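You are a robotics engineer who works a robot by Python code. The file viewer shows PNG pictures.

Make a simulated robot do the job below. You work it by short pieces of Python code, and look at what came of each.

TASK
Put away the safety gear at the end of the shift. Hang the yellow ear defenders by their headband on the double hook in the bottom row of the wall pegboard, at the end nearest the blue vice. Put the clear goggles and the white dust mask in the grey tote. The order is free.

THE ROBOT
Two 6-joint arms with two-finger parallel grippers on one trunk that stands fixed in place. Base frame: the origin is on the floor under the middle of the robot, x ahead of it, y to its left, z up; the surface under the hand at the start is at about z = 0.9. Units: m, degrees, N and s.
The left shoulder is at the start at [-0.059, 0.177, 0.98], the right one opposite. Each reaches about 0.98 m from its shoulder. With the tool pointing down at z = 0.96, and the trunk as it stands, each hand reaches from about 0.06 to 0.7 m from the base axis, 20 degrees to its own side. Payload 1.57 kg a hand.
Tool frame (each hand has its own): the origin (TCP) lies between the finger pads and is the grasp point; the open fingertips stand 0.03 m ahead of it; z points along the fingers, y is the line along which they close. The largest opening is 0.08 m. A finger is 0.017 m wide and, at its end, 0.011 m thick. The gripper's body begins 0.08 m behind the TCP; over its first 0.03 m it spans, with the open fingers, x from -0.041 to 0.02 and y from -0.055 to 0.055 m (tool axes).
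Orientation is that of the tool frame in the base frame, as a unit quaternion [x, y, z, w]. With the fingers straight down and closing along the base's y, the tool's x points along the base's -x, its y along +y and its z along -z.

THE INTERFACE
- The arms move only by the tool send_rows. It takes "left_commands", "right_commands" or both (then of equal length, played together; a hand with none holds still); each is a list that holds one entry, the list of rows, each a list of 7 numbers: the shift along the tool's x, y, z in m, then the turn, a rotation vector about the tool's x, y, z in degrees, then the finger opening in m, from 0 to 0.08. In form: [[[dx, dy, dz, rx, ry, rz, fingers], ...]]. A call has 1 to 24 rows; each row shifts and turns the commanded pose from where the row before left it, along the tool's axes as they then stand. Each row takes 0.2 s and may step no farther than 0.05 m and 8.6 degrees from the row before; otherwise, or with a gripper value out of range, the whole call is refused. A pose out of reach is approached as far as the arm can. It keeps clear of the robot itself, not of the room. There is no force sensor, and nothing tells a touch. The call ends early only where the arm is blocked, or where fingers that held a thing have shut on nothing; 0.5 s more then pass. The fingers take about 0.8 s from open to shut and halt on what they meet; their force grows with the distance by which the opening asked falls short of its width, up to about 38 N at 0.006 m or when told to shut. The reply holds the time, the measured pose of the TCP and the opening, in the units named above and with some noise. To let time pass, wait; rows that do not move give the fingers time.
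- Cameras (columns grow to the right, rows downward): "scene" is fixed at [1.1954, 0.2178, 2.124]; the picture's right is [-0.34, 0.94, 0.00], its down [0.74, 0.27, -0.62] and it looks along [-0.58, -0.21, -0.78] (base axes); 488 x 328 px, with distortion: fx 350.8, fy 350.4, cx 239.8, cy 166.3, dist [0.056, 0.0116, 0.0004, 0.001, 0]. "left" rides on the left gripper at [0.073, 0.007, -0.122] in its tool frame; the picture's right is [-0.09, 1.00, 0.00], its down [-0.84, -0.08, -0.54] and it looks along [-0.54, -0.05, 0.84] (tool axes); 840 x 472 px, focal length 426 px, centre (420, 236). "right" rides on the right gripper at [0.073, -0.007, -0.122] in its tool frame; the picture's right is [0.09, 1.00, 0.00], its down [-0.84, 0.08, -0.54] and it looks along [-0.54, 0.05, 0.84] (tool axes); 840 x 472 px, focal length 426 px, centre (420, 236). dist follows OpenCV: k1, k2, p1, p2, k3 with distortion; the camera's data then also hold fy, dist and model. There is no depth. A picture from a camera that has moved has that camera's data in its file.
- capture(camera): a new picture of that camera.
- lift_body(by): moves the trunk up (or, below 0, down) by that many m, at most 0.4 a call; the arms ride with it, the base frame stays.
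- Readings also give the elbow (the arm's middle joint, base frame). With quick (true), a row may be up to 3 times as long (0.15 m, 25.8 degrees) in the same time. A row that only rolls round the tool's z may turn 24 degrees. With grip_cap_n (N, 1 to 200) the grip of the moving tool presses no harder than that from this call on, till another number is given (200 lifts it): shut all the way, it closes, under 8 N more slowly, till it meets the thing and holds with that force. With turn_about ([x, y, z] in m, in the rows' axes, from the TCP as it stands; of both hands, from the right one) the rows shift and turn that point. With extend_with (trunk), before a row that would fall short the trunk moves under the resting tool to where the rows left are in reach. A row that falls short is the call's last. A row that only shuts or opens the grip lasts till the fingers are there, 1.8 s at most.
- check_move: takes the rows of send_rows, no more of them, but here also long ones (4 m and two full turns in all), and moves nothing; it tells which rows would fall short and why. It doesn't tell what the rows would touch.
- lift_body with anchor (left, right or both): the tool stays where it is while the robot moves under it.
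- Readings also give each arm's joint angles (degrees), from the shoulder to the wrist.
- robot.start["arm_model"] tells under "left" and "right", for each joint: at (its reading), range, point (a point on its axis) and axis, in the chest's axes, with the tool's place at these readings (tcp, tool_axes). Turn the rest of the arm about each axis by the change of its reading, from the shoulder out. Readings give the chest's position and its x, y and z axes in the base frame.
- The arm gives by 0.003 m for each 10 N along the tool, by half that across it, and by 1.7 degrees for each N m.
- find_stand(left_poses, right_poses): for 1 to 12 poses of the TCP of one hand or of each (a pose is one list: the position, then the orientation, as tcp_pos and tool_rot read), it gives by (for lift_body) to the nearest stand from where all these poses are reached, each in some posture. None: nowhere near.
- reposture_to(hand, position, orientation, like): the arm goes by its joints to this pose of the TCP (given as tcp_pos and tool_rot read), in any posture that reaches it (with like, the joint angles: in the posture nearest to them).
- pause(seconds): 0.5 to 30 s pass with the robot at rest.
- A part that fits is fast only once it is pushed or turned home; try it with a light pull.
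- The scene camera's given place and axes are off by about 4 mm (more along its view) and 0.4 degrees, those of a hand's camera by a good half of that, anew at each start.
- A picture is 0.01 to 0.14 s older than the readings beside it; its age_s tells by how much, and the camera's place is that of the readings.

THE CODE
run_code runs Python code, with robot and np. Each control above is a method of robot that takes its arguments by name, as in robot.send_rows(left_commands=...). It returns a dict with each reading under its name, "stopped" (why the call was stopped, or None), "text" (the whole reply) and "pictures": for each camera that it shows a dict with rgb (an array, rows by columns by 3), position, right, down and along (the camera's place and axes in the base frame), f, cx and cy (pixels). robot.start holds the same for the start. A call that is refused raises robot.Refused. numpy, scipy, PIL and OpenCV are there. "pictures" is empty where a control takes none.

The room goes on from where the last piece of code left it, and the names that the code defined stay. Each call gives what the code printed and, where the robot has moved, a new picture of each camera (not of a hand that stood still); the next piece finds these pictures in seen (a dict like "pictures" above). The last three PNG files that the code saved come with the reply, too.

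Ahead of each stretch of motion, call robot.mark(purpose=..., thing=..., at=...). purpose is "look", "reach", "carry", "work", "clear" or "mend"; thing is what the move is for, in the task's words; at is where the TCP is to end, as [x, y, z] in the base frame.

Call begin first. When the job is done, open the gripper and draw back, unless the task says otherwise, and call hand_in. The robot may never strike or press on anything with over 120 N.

Request:
begin()

```text
The code runs in /workdir/runs/start0.
t: 0.0
left_tcp_pos: [0.4837, 0.1768, 1.1826]
left_tool_rot: [-0.001, 1.0, -0.001, -0.001]
left_width: 0.0802
left_joint angles: [0.0, 18.1, 0.0, 56.9, 0.0, 81.3, 0.0]
left_elbow: [0.094, 0.1753, 1.2871]
right_tcp_pos: [0.3799, -0.1777, 1.1806]
right_tool_rot: [0.0, 1.0, 0.0, 0.0]
right_width: 0.0797
right_joint angles: [0.0, -2.5, 0.0, 63.9, 0.0, 81.3, 0.0]
right_elbow: [-0.0219, -0.1752, 1.3227]
trunk travel left (down, up): [-0.263, 0.064]
chest position: [-0.0877, -0.0003, 0.9843]
chest axes: [[0.9885, 0.0, -0.1512], [0.0, 1.0, 0.0], [0.1512, 0.0, 0.9885]]
at 0 s; pictures: scene, right, left
```

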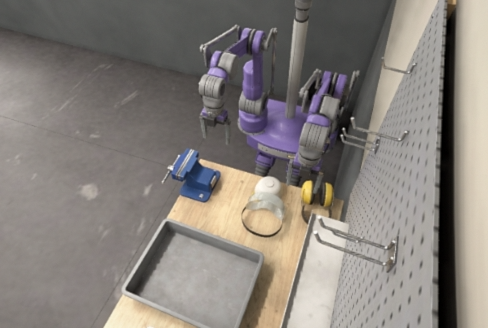

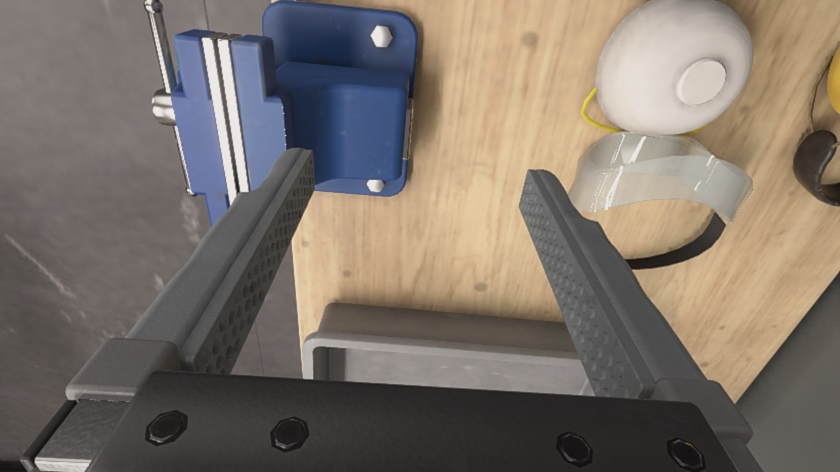

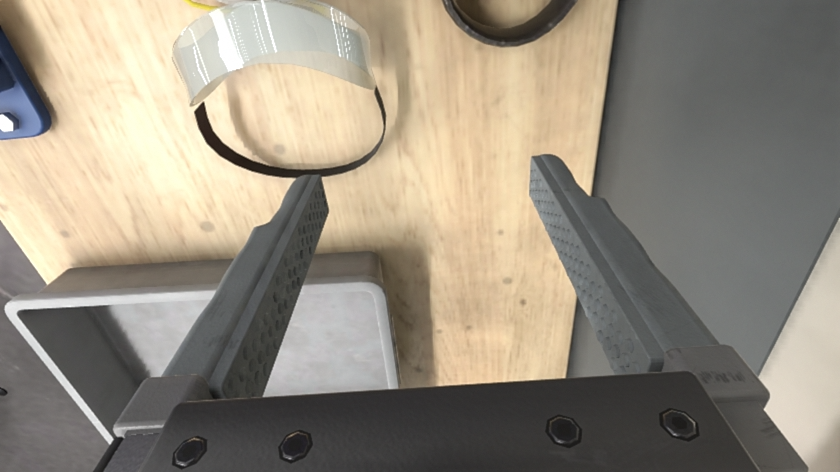

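```python
from PIL import Image
import cv2, json
S=robot.start
print(S.keys())
for k,v in S.items():
    if k not in('pictures',): print(k,v)
for c,p in S['pictures'].items():
    print(c,{k:v for k,v in p.items() if k!='rgb'})
im=Image.fromarray(S['pictures']['scene']['rgb'])
im.resize((im.width*3,im.height*3),Image.LANCZOS).save('s0.png')
```

```text
dict_keys(['stopped', 'text', 't', 'left_tcp_pos', 'left_tool_rot', 'left_width', 'left_joint angles', 'left_elbow', 'right_tcp_pos', 'right_tool_rot', 'right_width', 'right_joint angles', 'right_elbow', 'trunk travel left (down, up)', 'chest position', 'chest axes', 'pictures', 'arm_model'])
stopped None
text t: 0.0
left_tcp_pos: [0.4837, 0.1768, 1.1826]
left_tool_rot: [-0.001, 1.0, -0.001, -0.001]
left_width: 0.0802
left_joint angles: [0.0, 18.1, 0.0, 56.9, 0.0, 81.3, 0.0]
left_elbow: [0.094, 0.1753, 1.2871]
right_tcp_pos: [0.3799, -0.1777, 1.1806]
right_tool_rot: [0.0, 1.0, 0.0, 0.0]
right_width: 0.0797
right_joint angles: [0.0, -2.5, 0.0, 63.9, 0.0, 81.3, 0.0]
right_elbow: [-0.0219, -0.1752, 1.3227]
trunk travel left (down, up): [-0.263, 0.064]
chest position: [-0.0877, -0.0003, 0.9843]
chest axes: [[0.9885, 0.0, -0.1512], [0.0, 1.0, 0.0], [0.1512, 0.0, 0.9885]]
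t 0.0
left_tcp_pos [0.4837, 0.1768, 1.1826]
left_tool_rot [-0.001, 1.0, -0.001, -0.001]
left_width 0.0802
left_joint angles [0.0, 18.1, 0.0, 56.9, 0.0, 81.3, 0.0]
left_elbow [0.094, 0.1753, 1.2871]
right_tcp_pos [0.3799, -0.1777, 1.1806]
right_tool_rot [0.0, 1.0, 0.0, 0.0]
right_width 0.0797
right_joint angles [0.0, -2.5, 0.0, 63.9, 0.0, 81.3, 0.0]
right_elbow [-0.0219, -0.1752, 1.3227]
trunk travel left (down, up) [-0.263, 0.064]
chest position [-0.0877, -0.0003, 0.9843]
chest axes [[0.9885, 0.0, -0.1512], [0.0, 1.0, 0.0], [0.1512, 0.0, 0.9885]]
arm_model {'left': {'at': [0.02, 18.13, 0.0, 56.85, 0.0, 81.29, -0.03], 'range': [[-129.0, 129.0], [-52.0, 84.0], [0.0, 0.0], [28.0, 167.0], [-164.0, 164.0], [-115.0, 115.0], [-172.0, 172.0]], 'point': [[0.03, 0.1766, -0.1619], [0.03, 0.1766, 0.0], [0.062, 0.1766, 0.0978], [0.1368, 0.1766, 0.3262], [0.4021, 0.1767, 0.4994], [0.5021, 0.1767, 0.4994], [0.5119, 0.1768, 0.4351]], 'axis': [[0.0, 0.0, 1.0], [0.0, 0.0, 0.0], [0.0, 0.0, 0.0], [0.0, 0.0, 0.0], [-1.0, -0.0004, 0.0], [-0.0004, 1.0, -0.0001], [-0.1515, 0.0, 0.9885]], 'slides': [False, False, False, False, False, False, False], 'tcp': [0.5354, 0.1768, 0.2819], 'tool_axes': [[-0.9885, 0.0001, -0.1515], [0.0001, 1.0, 0.0], [0.1515, 0.0, -0.9885]]}, 'right': {'at': [0.0, -2.48, 0.0, 63.86, -0.01, 81.28, 0.01], 'range': [[-129.0, 129.0], [-52.0, 84.0], [0.0, 0.0], [28.0, 167.0], [-164.0, 164.0], [-115.0, 115.0], [-172.0, 172.0]], 'point': [[0.03, -0.1766, -0.1619], [0.03, -0.1766, 0.0], [0.0255, -0.1766, 0.1029], [0.0151, -0.1766, 0.3429], [0.2996, -0.1766, 0.4824], [0.3996, -0.1766, 0.4824], [0.4094, -0.1766, 0.4182]], 'axis': [[0.0, 0.0, -1.0], [0.0, 0.0, 0.0], [0.0, 0.0, 0.0], [0.0, 0.0, 0.0], [1.0, 0.0, 0.0], [0.0, 1.0, -0.0001], [0.1515, -0.0001, -0.9885]], 'slides': [False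, False, False, False, False, False, False], 'tcp': [0.4329, -0.1766, 0.265], 'tool_axes': [[-0.9885, 0.0001, -0.1515], [0.0001, 1.0, -0.0001], [0.1515, -0.0001, -0.9885]]}}
scene {'position': array([1.1954, 0.2178, 2.124 ]), 'right': array([-0.3434,  0.9392,  0.    ]), 'down': array([ 0.7354,  0.2689, -0.622 ]), 'along': array([-0.5842, -0.2136, -0.783 ]), 'f': 350.8, 'cx': 239.8, 'cy': 166.3, 'fy': 350.4, 'dist': array([0.056 , 0.0116, 0.0004, 0.001 , 0.    ]), 'model': 'radial', 'age_s': 0.027}
right {'position': array([ 0.3061, -0.1837,  1.302 ]), 'right': array([-0.0924,  0.9958,  0.0016]), 'down': array([0.8367, 0.0768, 0.5422]), 'along': array([ 0.5398,  0.0514, -0.8402]), 'f': 425.5, 'cx': 420.0, 'cy': 236.0, 'age_s': 0.036}
left {'position': array([0.4109, 0.1837, 1.3039]), 'right': array([9.230e-02, 9.957e-01, 6.000e-04]), 'down': array([ 0.836 , -0.0779,  0.5432]), 'along': array([ 0.5409, -0.0495, -0.8396]), 'f': 425.5, 'cx': 420.0, 'cy': 236.0, 'age_s': 0.047}
at 0 s; pictures: s0.png
```

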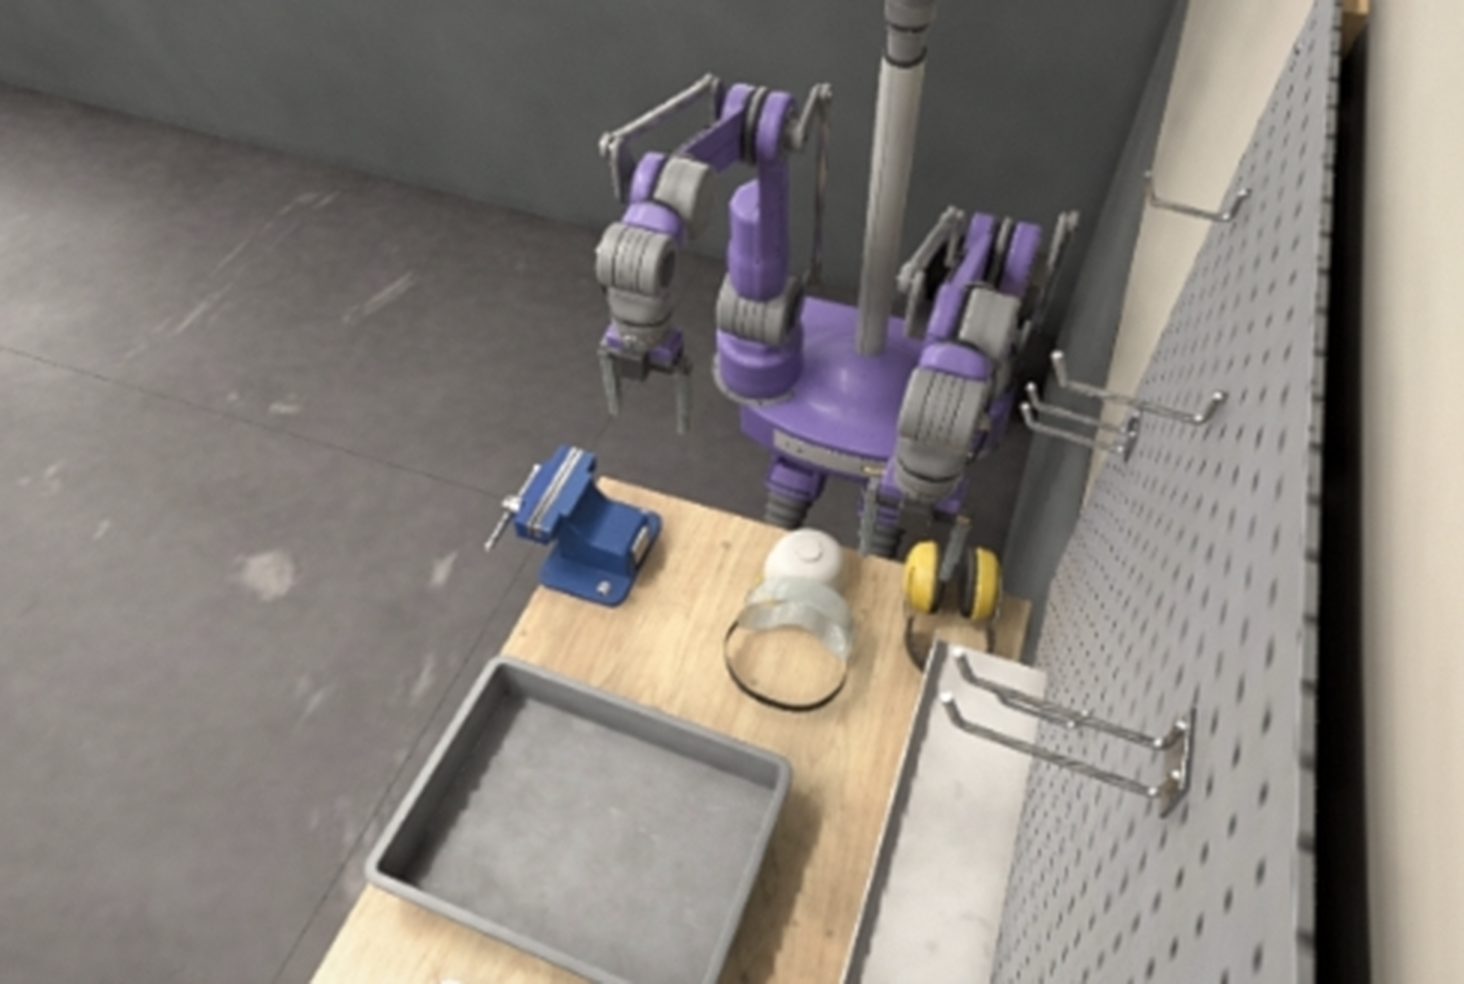

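```python
from scipy.spatial.transform import Rotation as Rot
def cap(c,n=1):
    ps=[robot.capture(camera=c)['pictures'][c] for i in range(n)]
    p=dict(ps[-1]); p['rgb']=np.mean([q['rgb'].astype(float) for q in ps],0).round().astype(np.uint8)
    for k in('position','right','down','along'): p[k]=np.mean([q[k] for q in ps],0)
    return p
def crop(p,x0,y0,x1,y1,s,name,grid=None):
    a=p['rgb'][y0:y1,x0:x1]
    a=cv2.resize(a,None,fx=s,fy=s,interpolation=cv2.INTER_CUBIC)
    if grid:
        a=a.copy()
        for x in range((x0//grid+1)*grid,x1,grid):
            X=int((x-x0+.5)*s); cv2.line(a,(X,0),(X,8),(255,0,0),1); cv2.putText(a,str(x),(X-12,20),0,.4,(255,0,0),1)
            for y in range((y0//grid+1)*grid,y1,grid):
                Y=int((y-y0+.5)*s); cv2.circle(a,(X,Y),1,(255,0,0),-1)
        for y in range((y0//grid+1)*grid,y1,grid):
            Y=int((y-y0+.5)*s); cv2.line(a,(0,Y),(8,Y),(255,0,0),1); cv2.putText(a,str(y),(10,Y+4),0,.4,(255,0,0),1)
    Image.fromarray(a).save(name)
def ray(p,u,v):
    if 'dist' in p:
        K=np.array([[p['f'],0,p['cx']],[0,p.get('fy',p['f']),p['cy']],[0,0,1]])
        x,y=cv2.undistortPoints(np.array([[[u,v]]],float),K,np.array(p['dist']))[0,0]
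    else: x=(u-p['cx'])/p['f'];y=(v-p['cy'])/p['f']
    d=x*np.array(p['right'])+y*np.array(p['down'])+np.array(p['along'])
    return np.array(p['position']),d/np.linalg.norm(d)
def onp(p,u,v,val,ax=2):
    o,d=ray(p,u,v); return o+d*(val-o[ax])/d[ax]
def proj(p,P):
    P=np.atleast_2d(np.array(P,float))-p['position']
    c=np.stack([P@p['right'],P@p['down'],P@p['along']],1)
    if 'dist' in p:
        K=np.array([[p['f'],0,p['cx']],[0,p.get('fy',p['f']),p['cy']],[0,0,1]])
        return cv2.projectPoints(c,np.zeros(3),np.zeros(3),K,np.array(p['dist']))[0][:,0].squeeze()
    return np.stack([p['cx']+p['f']*c[:,0]/c[:,2],p['cy']+p['f']*c[:,1]/c[:,2]],1).squeeze()
def tri(*obs):
    A=np.zeros((3,3));b=np.zeros(3);rs=[]
    for p,u,v in obs:
        o,d=ray(p,u,v);M=np.eye(3)-np.outer(d,d);A+=M;b+=M@o;rs.append((o,M))
    X=np.linalg.solve(A,b)
    return X.round(4),[round(float(np.linalg.norm(M@(X-o))),4) for o,M in rs]
np.set_printoptions(precision=4,suppress=True)
s0=cap('scene',12);l0=cap('left',4);r0=cap('right',4)
crop(s0,320,40,450,180,8,'a.png',10)
crop(s0,300,190,420,290,9,'b.png',10)
crop(s0,230,160,355,250,10,'c.png',10)
```

```text
at 0 s; pictures: a.png, b.png, c.png
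```

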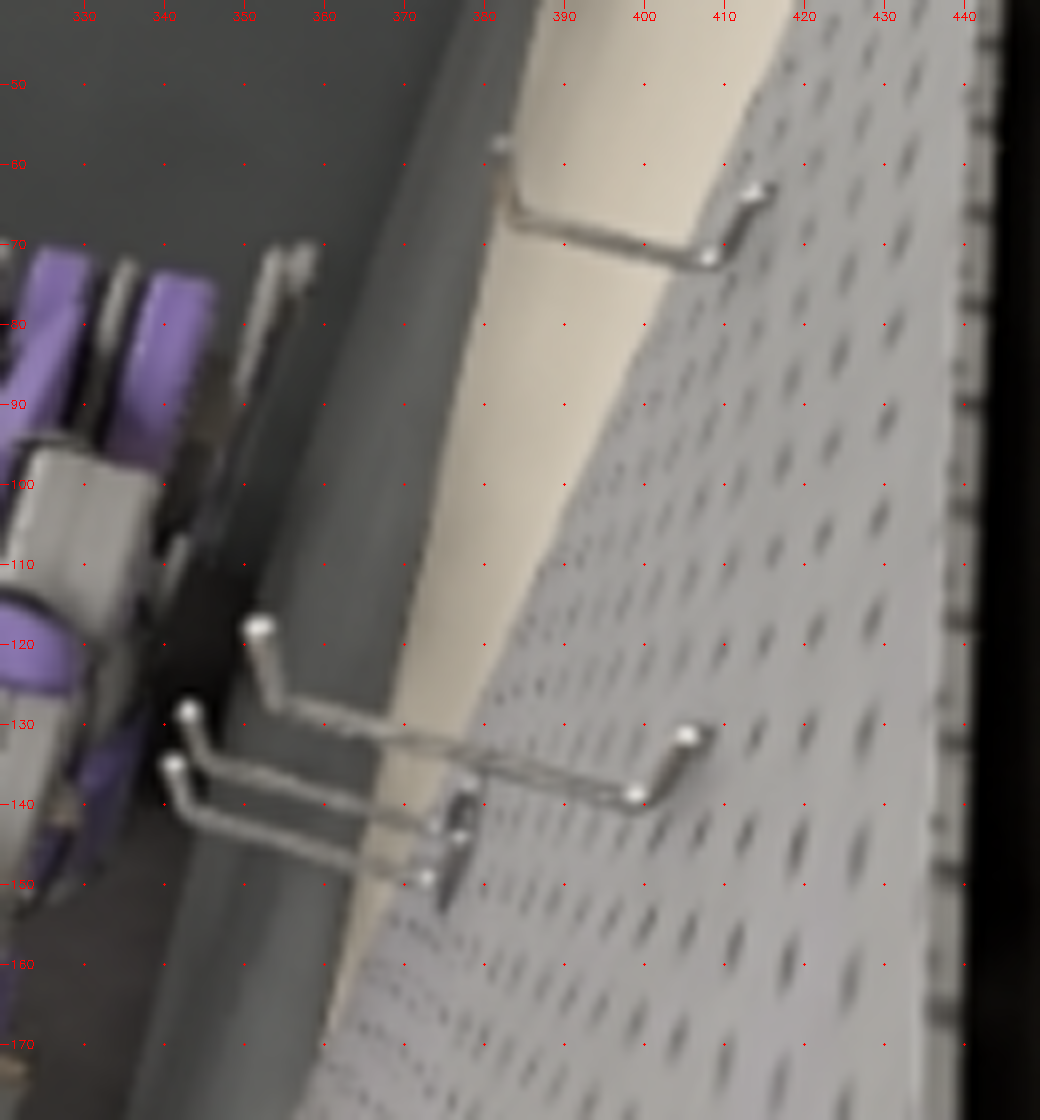

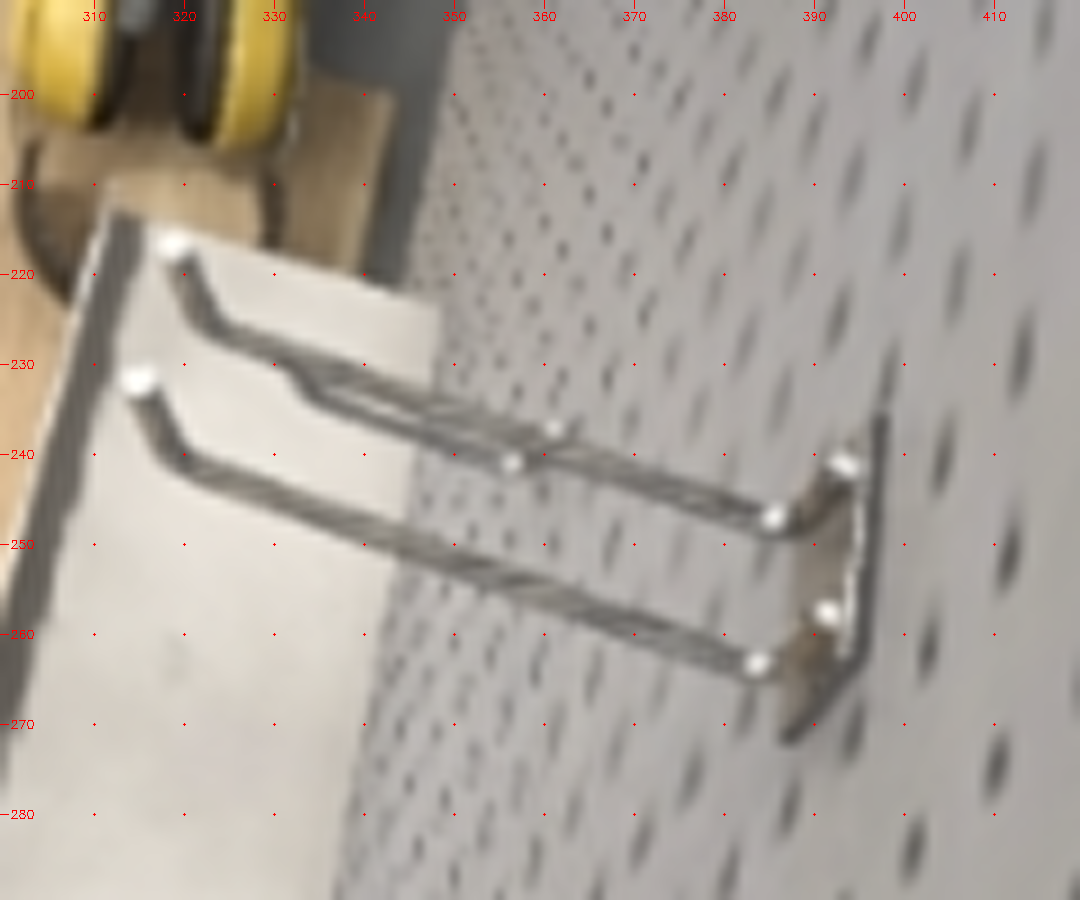

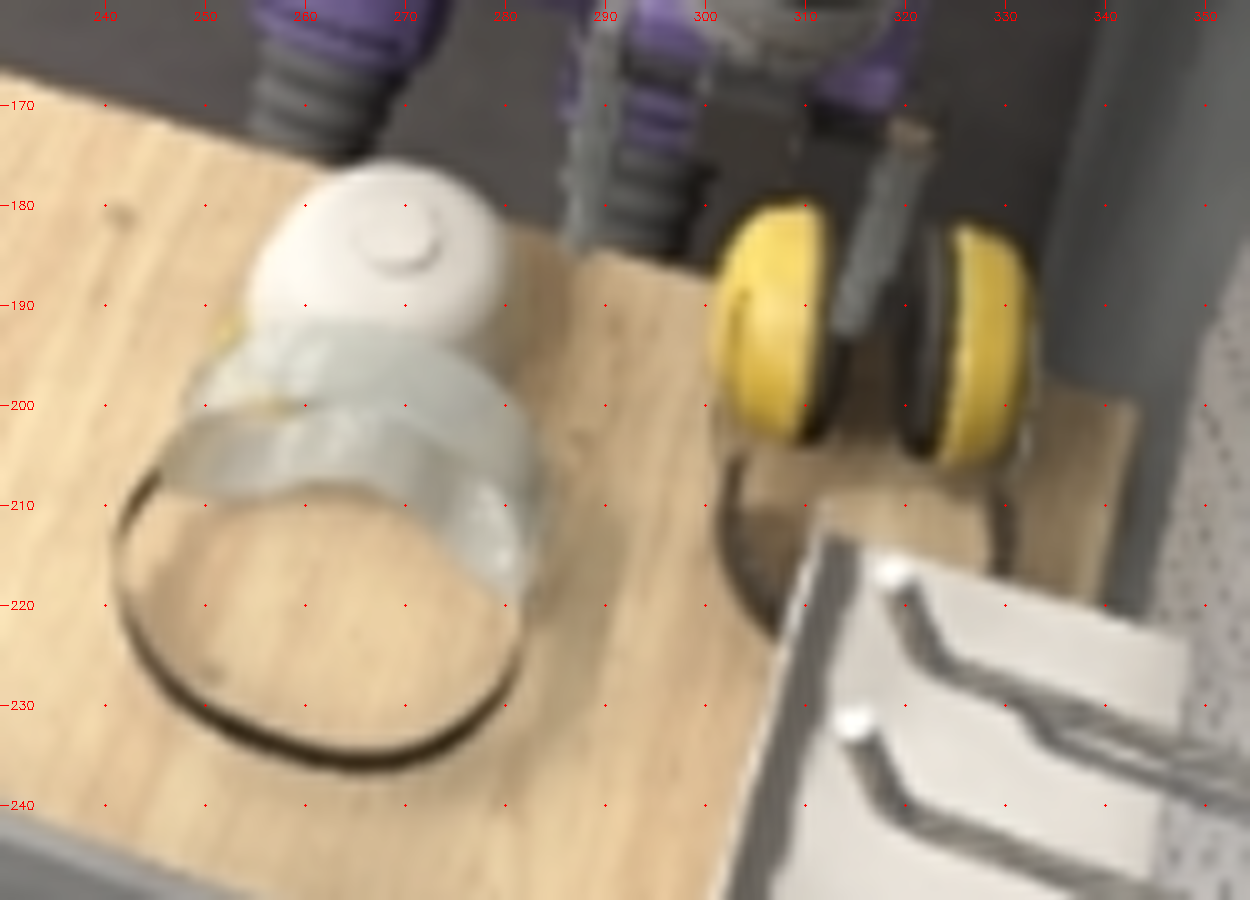

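```python
for n,(u,v) in dict(tcorner=(343.5,200),t2=(338.5,219),tnear=(230,167),tvice=(201,159.5)).items(): print(n,onp(s0,u,v,.9))
print('left table edge',onp(l0,618,2,.9),onp(l0,567,375,.9))
print('knot',tri((s0,241.5,181.3),(r0,529,39)))
print('knot2',tri((l0,207,226),(r0,481,287)),onp(l0,207,226,.9),onp(l0,65,233,.9),onp(r0,481,287,.9))
print('bolt',tri((l0,8,122),(r0,375,185),(s0,201,195.5)))
for Y in (.36,.38,.40,.42,.44):
    print(Y)
    for n,(u,v) in dict(dh1a=(378,137.5),dh1b=(377,144),dh1c=(373,149),s1=(413.5,63.5),s2=(405.5,131.5),dh2a=(393.5,241),dh2b=(391.5,257.5),s3=(361,237),shelf=(348,224),pbcorner=(350,190)).items(): print('  ',n,onp(s0,u,v,Y,1))
crop(l0,140,0,660,260,2,'a.png',20)
crop(r0,540,0,840,300,3,'b.png',20)
crop(s0,280,0,488,328,4,'c.png',20)
```

```text
tcorner [0.3021 0.3456 0.9   ]
t2 [0.3985 0.3422 0.9   ]
tnear [ 0.3009 -0.1557  0.9   ]
tvice [ 0.3055 -0.2945  0.9   ]
left table edge [0.4549 0.3458 0.9   ] [0.927  0.3479 0.9   ]
knot (array([ 0.354 , -0.0823,  0.8949]), [0.0003, 0.0003])
knot2 (array([ 0.6369, -0.0771,  0.8953]), [0.0015, 0.0015]) [ 0.6359 -0.075   0.9   ] [ 0.6301 -0.2373  0.9   ] [ 0.6313 -0.0782  0.9   ]
bolt (array([ 0.4975, -0.2084,  0.9175]), [0.0036, 0.0022, 0.0027])
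0.36
   dh1a [0.3491 0.36   1.3274]
   dh1b [0.3797 0.36   1.3295]
   dh1c [0.3532 0.36   1.2782]
   s1 [0.3647 0.36   1.6027]
   s2 [0.6071 0.36   1.6036]
   dh2a [0.8644 0.36   1.6007]
   dh2b [0.8932 0.36   1.5985]
   s3 [0.7062 0.36   1.324 ]
   shelf [0.5078 0.36   1.0553]
   pbcorner [0.2591 0.36   0.9211]
0.38
   dh1a [0.2301 0.38   1.2154]
   dh1b [0.265  0.38   1.2178]
   dh1c [0.2347 0.38   1.1593]
   s1 [0.2478 0.38   1.5294]
   s2 [0.5244 0.38   1.5304]
   dh2a [0.8178 0.38   1.5271]
   dh2b [0.8507 0.38   1.5245]
   s3 [0.6374 0.38   1.2115]
   shelf [0.4111 0.38   0.905 ]
   pbcorner [0.1274 0.38   0.7519]
0.4
   dh1a [0.1111 0.4    1.1033]
   dh1b [0.1503 0.4    1.106 ]
   dh1c [0.1162 0.4    1.0403]
   s1 [0.131  0.4    1.4561]
   s2 [0.4417 0.4    1.4572]
   dh2a [0.7712 0.4    1.4535]
   dh2b [0.8081 0.4    1.4506]
   s3 [0.5686 0.4    1.099 ]
   shelf [0.3144 0.4    0.7547]
   pbcorner [-0.0043  0.4     0.5827]
0.42
   dh1a [-0.0079  0.42    0.9913]
   dh1b [0.0356 0.42   0.9943]
   dh1c [-0.0022  0.42    0.9214]
   s1 [0.0142 0.42   1.3828]
   s2 [0.3589 0.42   1.384 ]
   dh2a [0.7247 0.42   1.3799]
   dh2b [0.7656 0.42   1.3767]
   s3 [0.4998 0.42   0.9865]
   shelf [0.2177 0.42   0.6044]
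   pbcorner [-0.1359  0.42    0.4135]
0.44
   dh1a [-0.127   0.44    0.8793]
   dh1b [-0.0792  0.44    0.8825]
   dh1c [-0.1207  0.44    0.8024]
   s1 [-0.1027  0.44    1.3094]
   s2 [0.2762 0.44   1.3108]
   dh2a [0.6781 0.44   1.3063]
   dh2b [0.7231 0.44   1.3028]
   s3 [0.431 0.44  0.874]
   shelf [0.121 0.44  0.454]
   pbcorner [-0.2676  0.44    0.2443]
at 0 s; pictures: a.png, b.png, c.png
```

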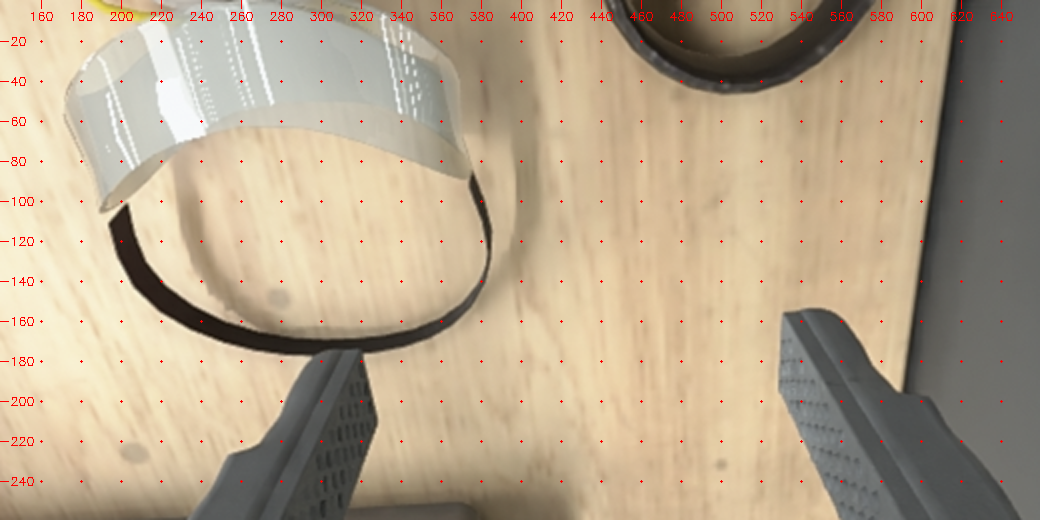

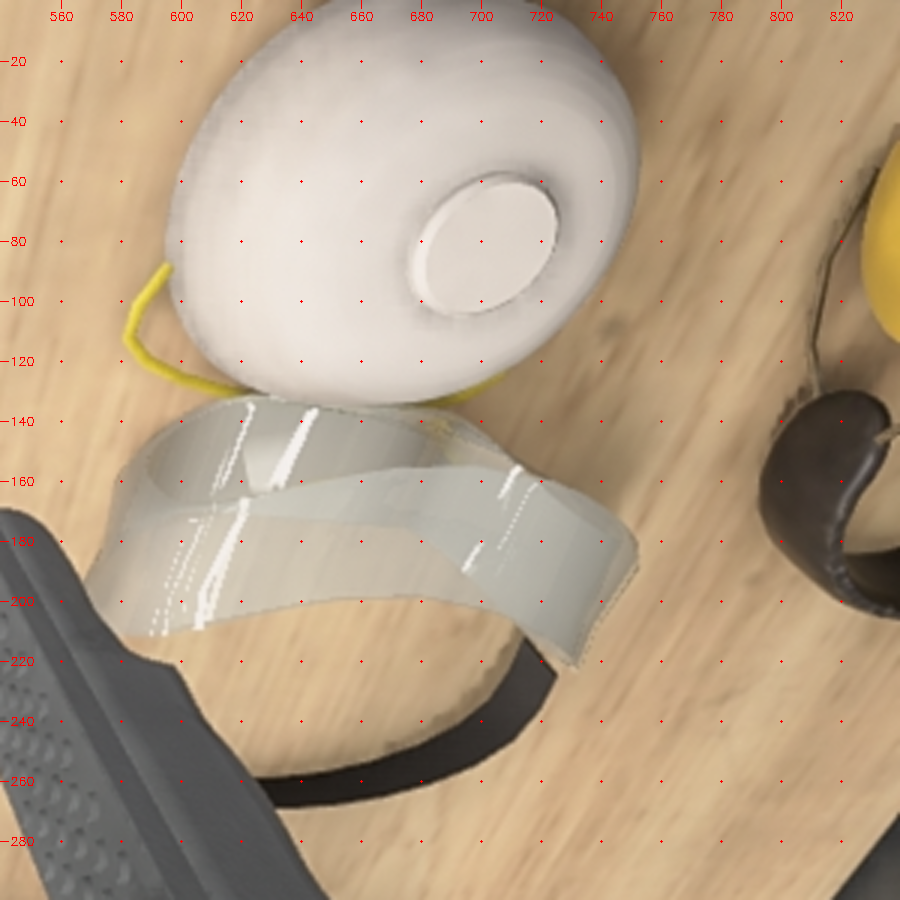

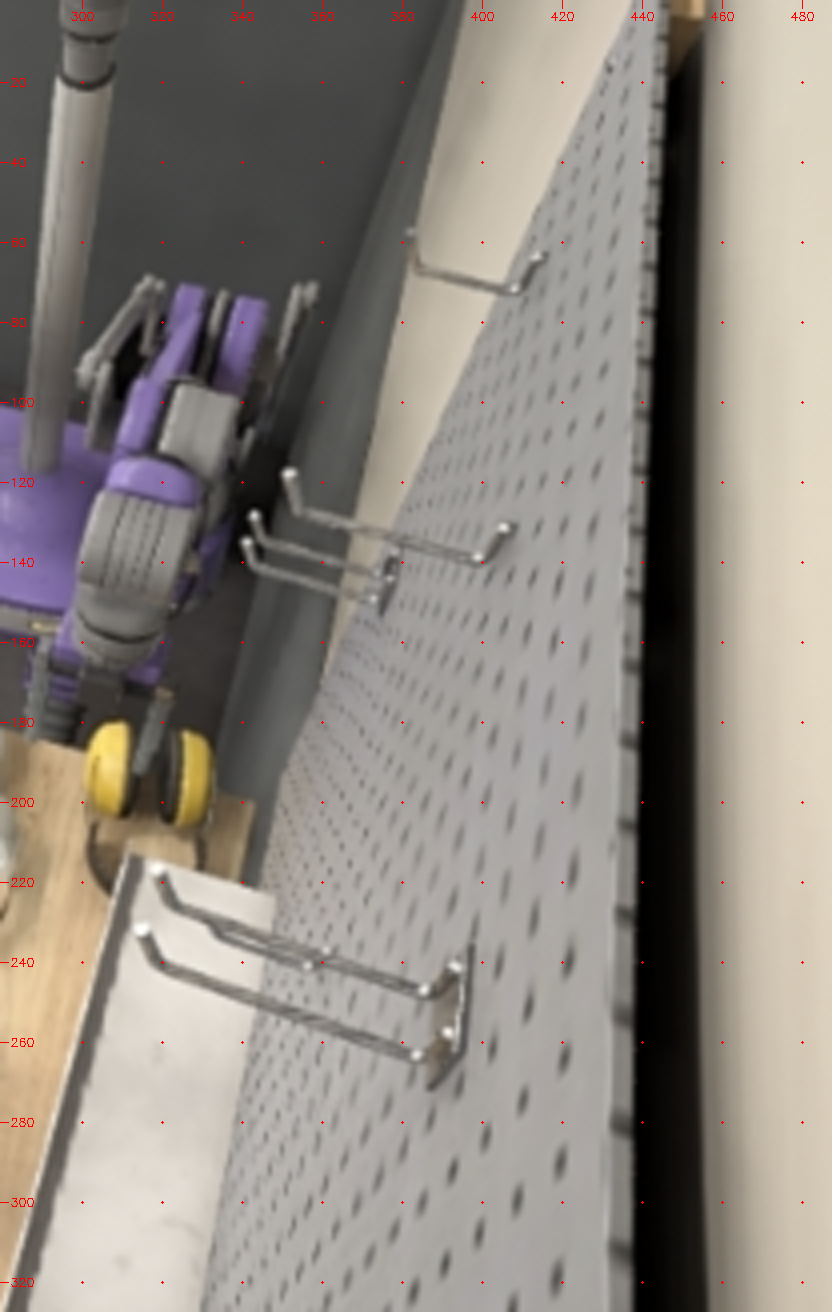

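```python
def rect(p,val,ax,ar,br,res):
    a=np.arange(ar[0],ar[1],res*np.sign(ar[1]-ar[0]));b=np.arange(br[0],br[1],res*np.sign(br[1]-br[0]))
    A,B=np.meshgrid(a,b);V=np.full(A.shape,val)
    P={1:np.stack([A,V,B],-1),2:np.stack([B,A,V],-1),0:np.stack([V,A,B],-1)}[ax].reshape(-1,3)
    Q=P-p['position'];c=np.stack([Q@p['right'],Q@p['down'],Q@p['along']],1)
    x=c[:,0]/c[:,2];y=c[:,1]/c[:,2]
    if 'dist' in p:
        k1,k2,p1,p2,k3=p['dist'];r2=x*x+y*y;f=1+k1*r2+k2*r2*r2
        x,y=x*f+2*p1*x*y+p2*(r2+2*x*x),y*f+p1*(r2+2*y*y)+2*p2*x*y
    u=(p['cx']+p['f']*x).reshape(A.shape).astype(np.float32);v=(p['cy']+p.get('fy',p['f'])*y).reshape(A.shape).astype(np.float32)
    return cv2.remap(p['rgb'],u,v,cv2.INTER_CUBIC),a,b
def rectsave(p,val,ax,ar,br,res,name,g=.05):
    im,a,b=rect(p,val,ax,ar,br,res);im=im.copy()
    for t in np.arange(np.ceil(min(ar)/g)*g,max(ar),g):
        X=int(np.argmin(abs(a-t)));cv2.putText(im,'%.2f'%t,(X-15,12),0,.4,(255,0,0),1)
        for w in np.arange(np.ceil(min(br)/g)*g,max(br),g):
            Y=int(np.argmin(abs(b-w)));cv2.drawMarker(im,(X,Y),(255,0,0),0,5,1)
    for w in np.arange(np.ceil(min(br)/g)*g,max(br),g):
        Y=int(np.argmin(abs(b-w)));cv2.putText(im,'%.2f'%w,(2,Y+4),0,.4,(255,0,0),1)
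    Image.fromarray(im).save(name)
rectsave(s0,.338,1,(.35,1.15),(1.9,1.15),.0007,'a.png')
im,a,b=rect(s0,.338,1,(.75,1.05),(1.82,1.55),.0005)
g=im.mean(2);g=g-cv2.GaussianBlur(g,(0,0),20);g=np.minimum(g,0)
for nm,pr,co in(('x',g.mean(0),a),('z',g.mean(1),b)):
    ps=np.arange(.018,.035,.00005);print(nm,ps[np.argmax([abs(((pr-pr.mean())*np.exp(2j*np.pi*co/q)).sum()) for q in ps])])
for Y in(.35,.36,.37,.38): print(Y,onp(l0,838,225,Y,1),onp(l0,762,370,Y,1),onp(s0,361,165,Y,1),onp(s0,386,45,Y,1))
rectsave(s0,.895,2,(.4,-.4),(1.05,.25),.0008,'b.png')
```

```text
x 0.027900000000000282
z 0.028750000000000307
0.35 [0.5199 0.35   1.1515] [0.612  0.35   1.1509] [0.3279 0.35   1.1629] [-0.429   0.35    1.1723]
0.36 [0.5264 0.36   1.1423] [0.6241 0.36   1.1417] [0.2623 0.36   1.0902] [-0.5519  0.36    1.1003]
0.37 [0.533  0.37   1.1331] [0.6362 0.37   1.1325] [0.1967 0.37   1.0175] [-0.6748  0.37    1.0283]
0.38 [0.5396 0.38   1.124 ] [0.6483 0.38   1.1233] [0.131  0.38   0.9448] [-0.7977  0.38    0.9563]
at 0 s; pictures: a.png, b.png
```

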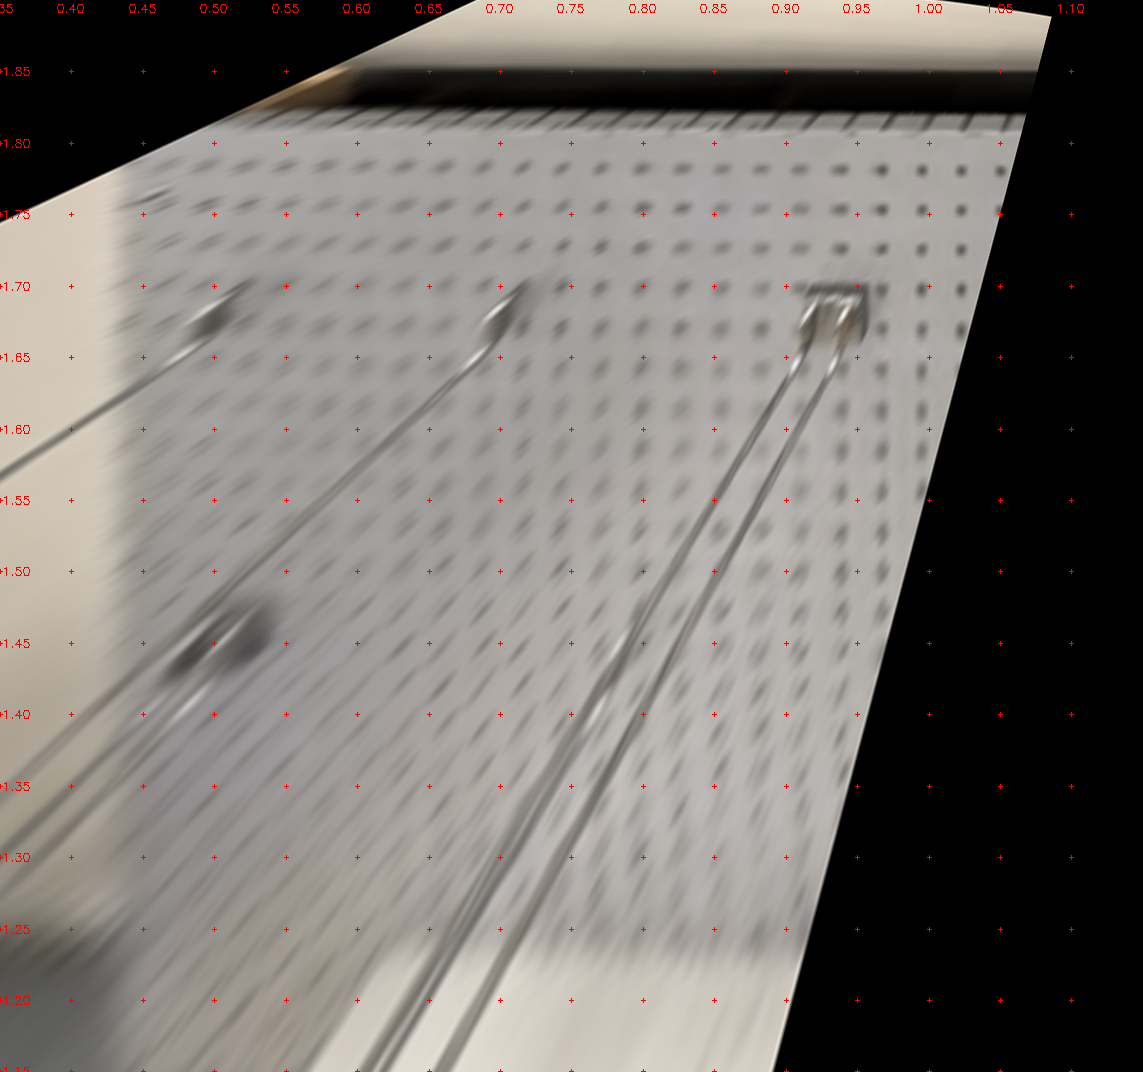

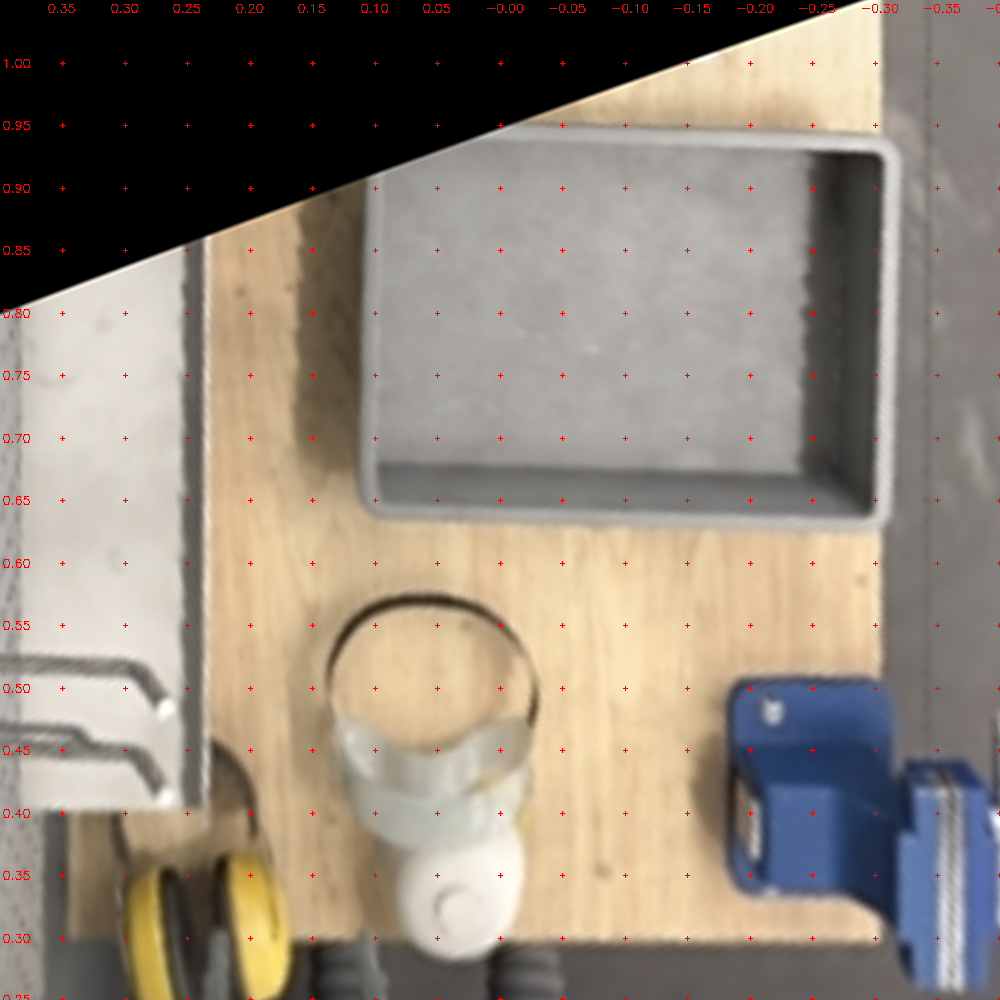

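```python
print('valve',tri((s0,269.3,182.5),(r0,702,82)))
V=tri((s0,269.3,182.5),(r0,702,82))[0]
for uv in[(681,88),(725,73),(710,60),(695,103)]: print('  ',onp(r0,*uv,V[2]))
print('tote near-left',tri((s0,263,254.5),(l0,383,285)))
print('tote near-right',tri((s0,166,219.5),(l0,6,303),(r0,306,336)))
print('gog tip +y',tri((l0,375,88),(r0,731,222)))
print('gog tip -y',tri((l0,190,105),(s0,247.5,201.5)))
print('band end -y',tri((r0,822,133),(s0,303.3,204.5)))
for n,uv in dict(rootA=(374,143),rootB=(373,149.3),topA=(378,137.5),topB=(377,144)).items(): print(n,onp(s0,*uv,.322,1))
for X in (.57,.58,.59):
  print(X,[onp(s0,*uv,X,0) for uv in[(343,128.3),(345.5,135),(374,143),(378,137.5)]])
  print(X,[onp(s0,*uv,X+.0254,0) for uv in[(341.2,135),(343,141.2),(373,149.3),(377,144)]])
print('upper double',[onp(s0,*uv,.322,1) for uv in[(385.5,247.5),(383.7,263.5),(393.5,241),(391.5,257.5)]])
X=onp(s0,383.7,263.5,.322,1)[0]
print([onp(s0,*uv,X,0) for uv in[(315,232),(320,241),(383.7,263.5),(391.5,257.5)]])
sh=onp(s0,348,224,.327,1);print('shelf',sh,onp(s0,312,212.5,sh[0],0),onp(s0,350,190,.327,1))
crop(s0,230,160,300,245,12,'a.png',10)
crop(r0,740,20,840,240,4,'b.png',20)
crop(l0,430,0,600,70,6,'c.png',10)
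dn=[0,1,0,0]
for x in(.7,.74,.77,.8): print(x,robot.find_stand(right_poses=[[x,-.16,.99]+dn])['text'])
```

```text
valve (array([0.3644, 0.0425, 0.9593]), [0.0001, 0.0001])
   [0.3702 0.0282 0.9593]
   [0.3562 0.0572 0.9593]
   [0.3482 0.0414 0.9593]
   [0.3804 0.0443 0.9593]
tote near-left (array([0.6783, 0.1182, 0.9737]), [0.0038, 0.0038])
tote near-right (array([ 0.6668, -0.2737,  0.9669]), [0.0033, 0.0034, 0.0038])
gog tip +y (array([0.4931, 0.1397, 0.9452]), [0.0017, 0.0017])
gog tip -y (array([ 0.4883, -0.0071,  0.9674]), [0.0024, 0.0024])
band end -y (array([0.4012, 0.1953, 0.9272]), [0.0026, 0.0026])
rootA [0.5571 0.322  1.5032]
rootB [0.5799 0.322  1.5049]
topA [0.5753 0.322  1.5403]
topB [0.5977 0.322  1.5418]
0.57 [array([0.57  , 0.244 , 1.5379]), array([0.57  , 0.2541, 1.519 ]), array([0.57  , 0.3199, 1.5157]), array([0.57  , 0.3229, 1.5353])]
0.57 [array([0.5954, 0.2438, 1.5404]), array([0.5954, 0.2519, 1.5227]), array([0.5954, 0.3194, 1.5206]), array([0.5954, 0.3224, 1.5396])]
0.58 [array([0.58  , 0.2435, 1.5472]), array([0.58  , 0.2535, 1.5287]), array([0.58  , 0.3183, 1.5254]), array([0.58  , 0.3212, 1.5447])]
0.58 [array([0.6054, 0.2433, 1.5502]), array([0.6054, 0.2513, 1.5327]), array([0.6054, 0.3177, 1.5306]), array([0.6054, 0.3207, 1.5493])]
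0.59 [array([0.59  , 0.2431, 1.5566]), array([0.59  , 0.253 , 1.5384]), array([0.59  , 0.3166, 1.5351]), array([0.59  , 0.3195, 1.5541])]
0.59 [array([0.6154, 0.2429, 1.5599]), array([0.6154, 0.2508, 1.5427]), array([0.6154, 0.316 , 1.5407]), array([0.6154, 0.3189, 1.5591])]
upper double [array([0.9457, 0.322 , 1.7092]), array([0.968 , 0.322 , 1.7089]), array([0.9528, 0.322 , 1.7405]), array([0.9739, 0.322 , 1.7389])]
[array([0.968 , 0.2339, 1.7311]), array([0.968 , 0.2433, 1.7133]), array([0.968 , 0.322 , 1.7089]), array([0.968 , 0.3248, 1.7286])]
shelf [0.6674 0.327  1.3033] [0.6674 0.2312 1.3058] [0.4764 0.327  1.2002]
0.7 by: None
0.74 by: None
0.77 by: None
0.8 by: None
at 0 s; pictures: scene, a.png, b.png, c.png
```

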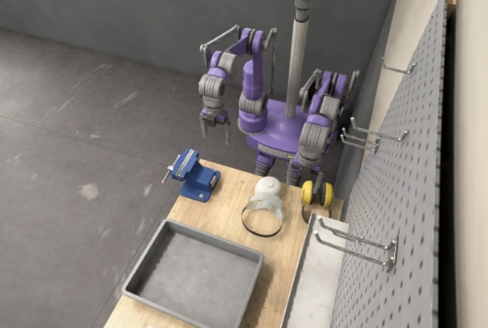

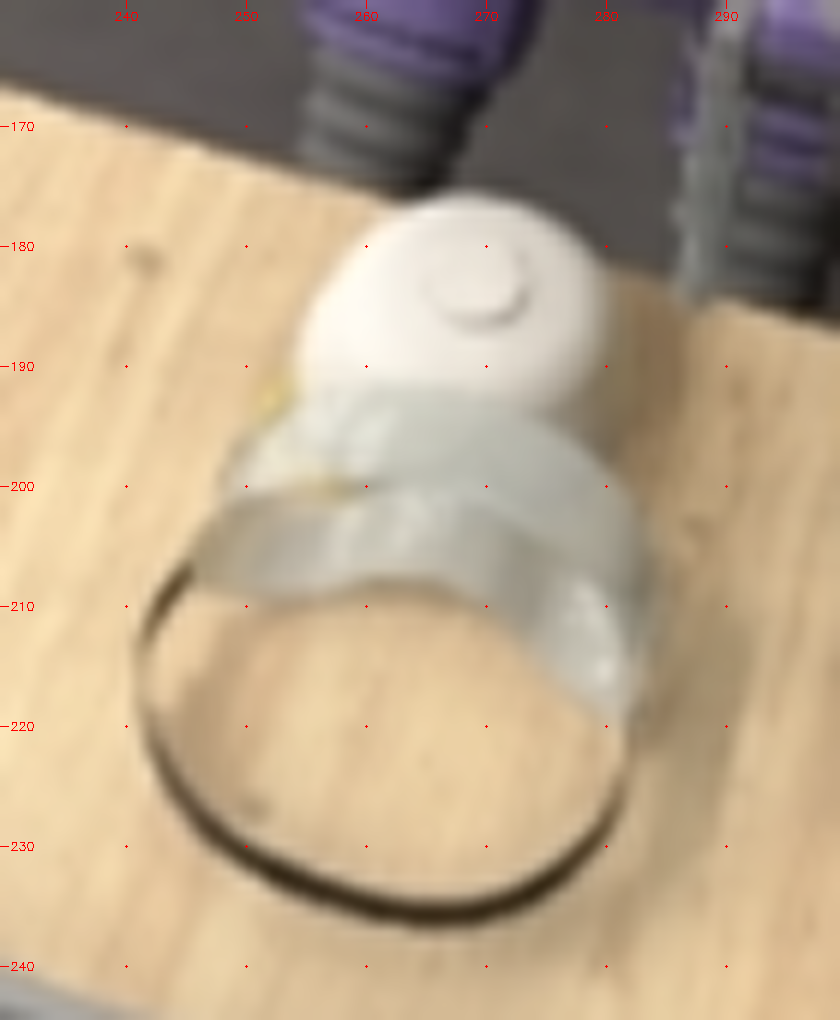

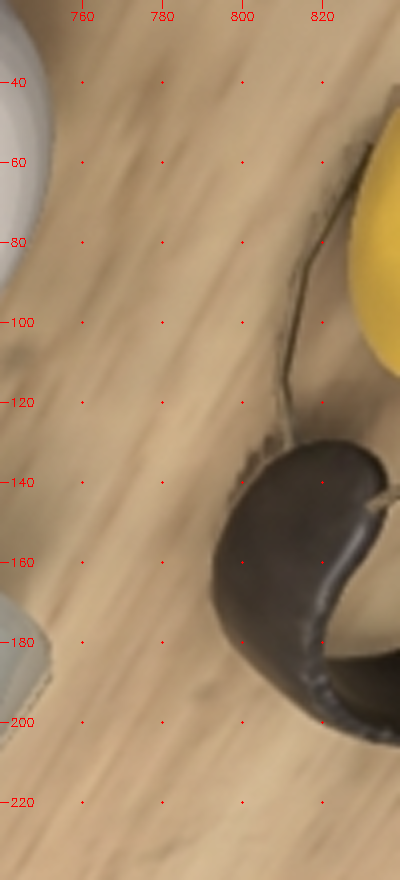

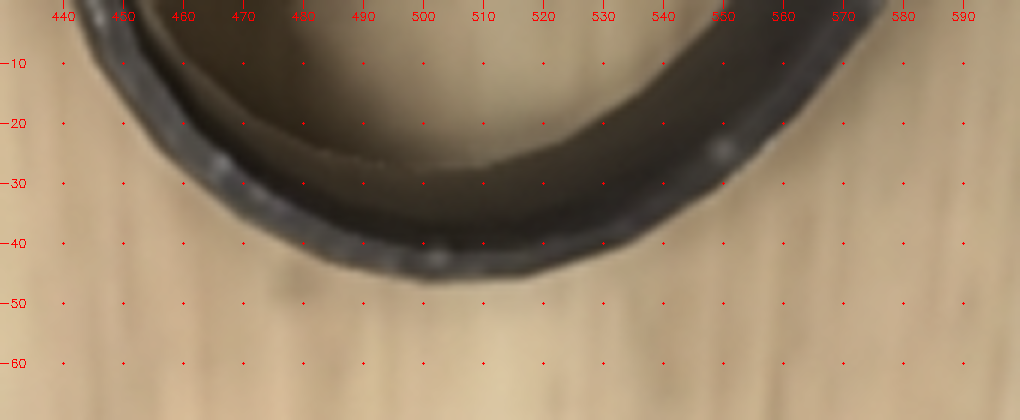

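```python
from scipy.optimize import least_squares
from scipy.interpolate import CubicSpline, PchipInterpolator
from scipy.spatial.transform import Slerp, RotationSpline
sil=[(r0,u,v) for u,v in[(595,80),(599,55),(610,33),(630,12),(650,0),(720,0),(740,20),(752,50),(749,75),(735,99),(715,118),(690,131),(660,135)]]+[(s0,u,v) for u,v in[(254.2,189),(256,184),(260,179),(265,176),(270,175.3),(275,177),(279,181),(280,186),(278.5,191)]]
def dome(q,n=1):
    cx,cy,a,b,c,z0,yaw=q
    th,ph=np.meshgrid(np.linspace(0,2*np.pi,90),np.linspace(0,np.pi/2,30))
    P=np.stack([a*np.cos(th)*np.cos(ph),b*np.sin(th)*np.cos(ph),c*np.sin(ph)],-1).reshape(-1,3)
    return Rot.from_euler('z',yaw).apply(P)+[cx,cy,z0]
def res(q):
    P=dome(q);H={id(p):cv2.convexHull(proj(p,P).astype(np.float32)) for p in(r0,s0)}
    return [cv2.pointPolygonTest(H[id(p)],(float(u),float(v)),True)*(1 if p is r0 else 2) for p,u,v in sil]+[(q[5]-.897)*300,q[6]*2]
f=least_squares(res,[.37,.04,.06,.05,.055,.897,0.01],diff_step=1e-3,x_scale=[.01]*6+[.3]);print(f.x,np.round(f.fun,1))
CH=dict(p=np.array(S['chest position']),R=np.array(S['chest axes']).T)
def ik(hand,p,R):
    R=R.as_matrix();sg=1 if hand=='left' else -1
    w=CH['R'].T@(np.array(p)-.22*R[:,2]-CH['p'])-[.03,sg*.1766,0]
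    q1=np.arctan2(w[1],w[0]);r=np.hypot(w[0],w[1])-.1;z=w[2];d=np.hypot(r,z);a,b=.3433,.3168
    if d>a+b: return 'far %.3f'%d
    base=np.arctan2(r,z);q2=base-np.arccos((a*a+d*d-b*b)/(2*a*d));q4=base+np.arccos((b*b+d*d-a*a)/(2*b*d))
    M=Rot.from_euler('z',-q1).as_matrix()@CH['R'].T@R
    M0=np.array([[0,0,1],[0,1,0],[-1,0,0.]])
    e=Rot.from_matrix(M@M0.T).as_euler('XYX',degrees=True)
    return np.round([np.degrees(q1)*sg,np.degrees(q2),np.degrees(q4),-sg*e[0],e[1],-sg*e[2],d*1000],1)
DN=Rot.from_quat([0,1,0,0])
def ori(yaw=0,tilt=0,roll=0):
    # lean the fingers forward by tilt, then yaw about base z; roll about the tool's z
    return Rot.from_euler('z',yaw,degrees=True)*Rot.from_euler('y',-tilt,degrees=True)*DN*Rot.from_euler('z',roll,degrees=True)
print(ik('left',S['left_tcp_pos'],DN))
CMD={h:[np.array(S[h+'_tcp_pos']),Rot.from_quat(S[h+'_tool_rot']),.08] for h in('left','right')}
def torows(p,R,poses):
    rows=[]
    for P,Q,w in poses:
        rows.append([*map(float,R.inv().apply(np.array(P)-p)),*map(float,(R.inv()*Q).as_rotvec(degrees=True)),float(w)]);p,R=np.array(P),Q
    return rows
def chk(h,poses):
    return robot.check_move(**{h+'_commands':[torows(CMD[h][0],CMD[h][1],poses)]})['text']
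for h,p,R in[('left',[.77,.03,.98],ori(-8,35)),('left',[.77,.03,.98],ori(-8,40)),('right',[.77,-.18,.98],ori(0,30)),('right',[.77,-.18,.98],ori(0,35)),('right',[.79,-.08,.95],ori(0,40)),('right',[.80,-.08,.95],ori(0,45))]:
    print(h,p,ik(h,p,R),chk(h,[(p,R,.08)]))
```

```text
[ 0.3643  0.038   0.0591  0.0534  0.0932  0.8926 -0.3191] [ 1.  -0.7 -1.4 -0.5  1.  -1.   0.4 -0.8 -0.8  0.3  0.  -0.6  0.3 -0.7
 -0.1  1.   1.8  1.8  0.8 -0.6  0.5  3.9 -1.3 -0.6]
[  0.1  18.1  56.8   0.   81.3  -0.1 622.9]
left [0.77, 0.03, 0.98] [-10.9  52.5  76.2  -4.1  46.5   4.1 646.1] every row is in reach
left [0.77, 0.03, 0.98] [-10.9  47.3  83.1  -4.6  41.5   4.6 628.1] every row is in reach
right [0.77, -0.18, 0.98] [  0.3  54.6  72.    0.2  51.3  -0.3 652.5] every row is in reach
right [0.77, -0.18, 0.98] [  0.3  47.8  80.2   0.3  46.3  -0.4 633.9] every row is in reach
right [0.79, -0.08, 0.95] [ -8.1  51.6  84.4  -9.2  42.   12.2 633.3] every row is in reach
right [0.8, -0.08, 0.95] [ -8.2  50.7  87.6 -10.9  37.1  13.6 626.3] every row is in reach
at 0 s; pictures: scene
```

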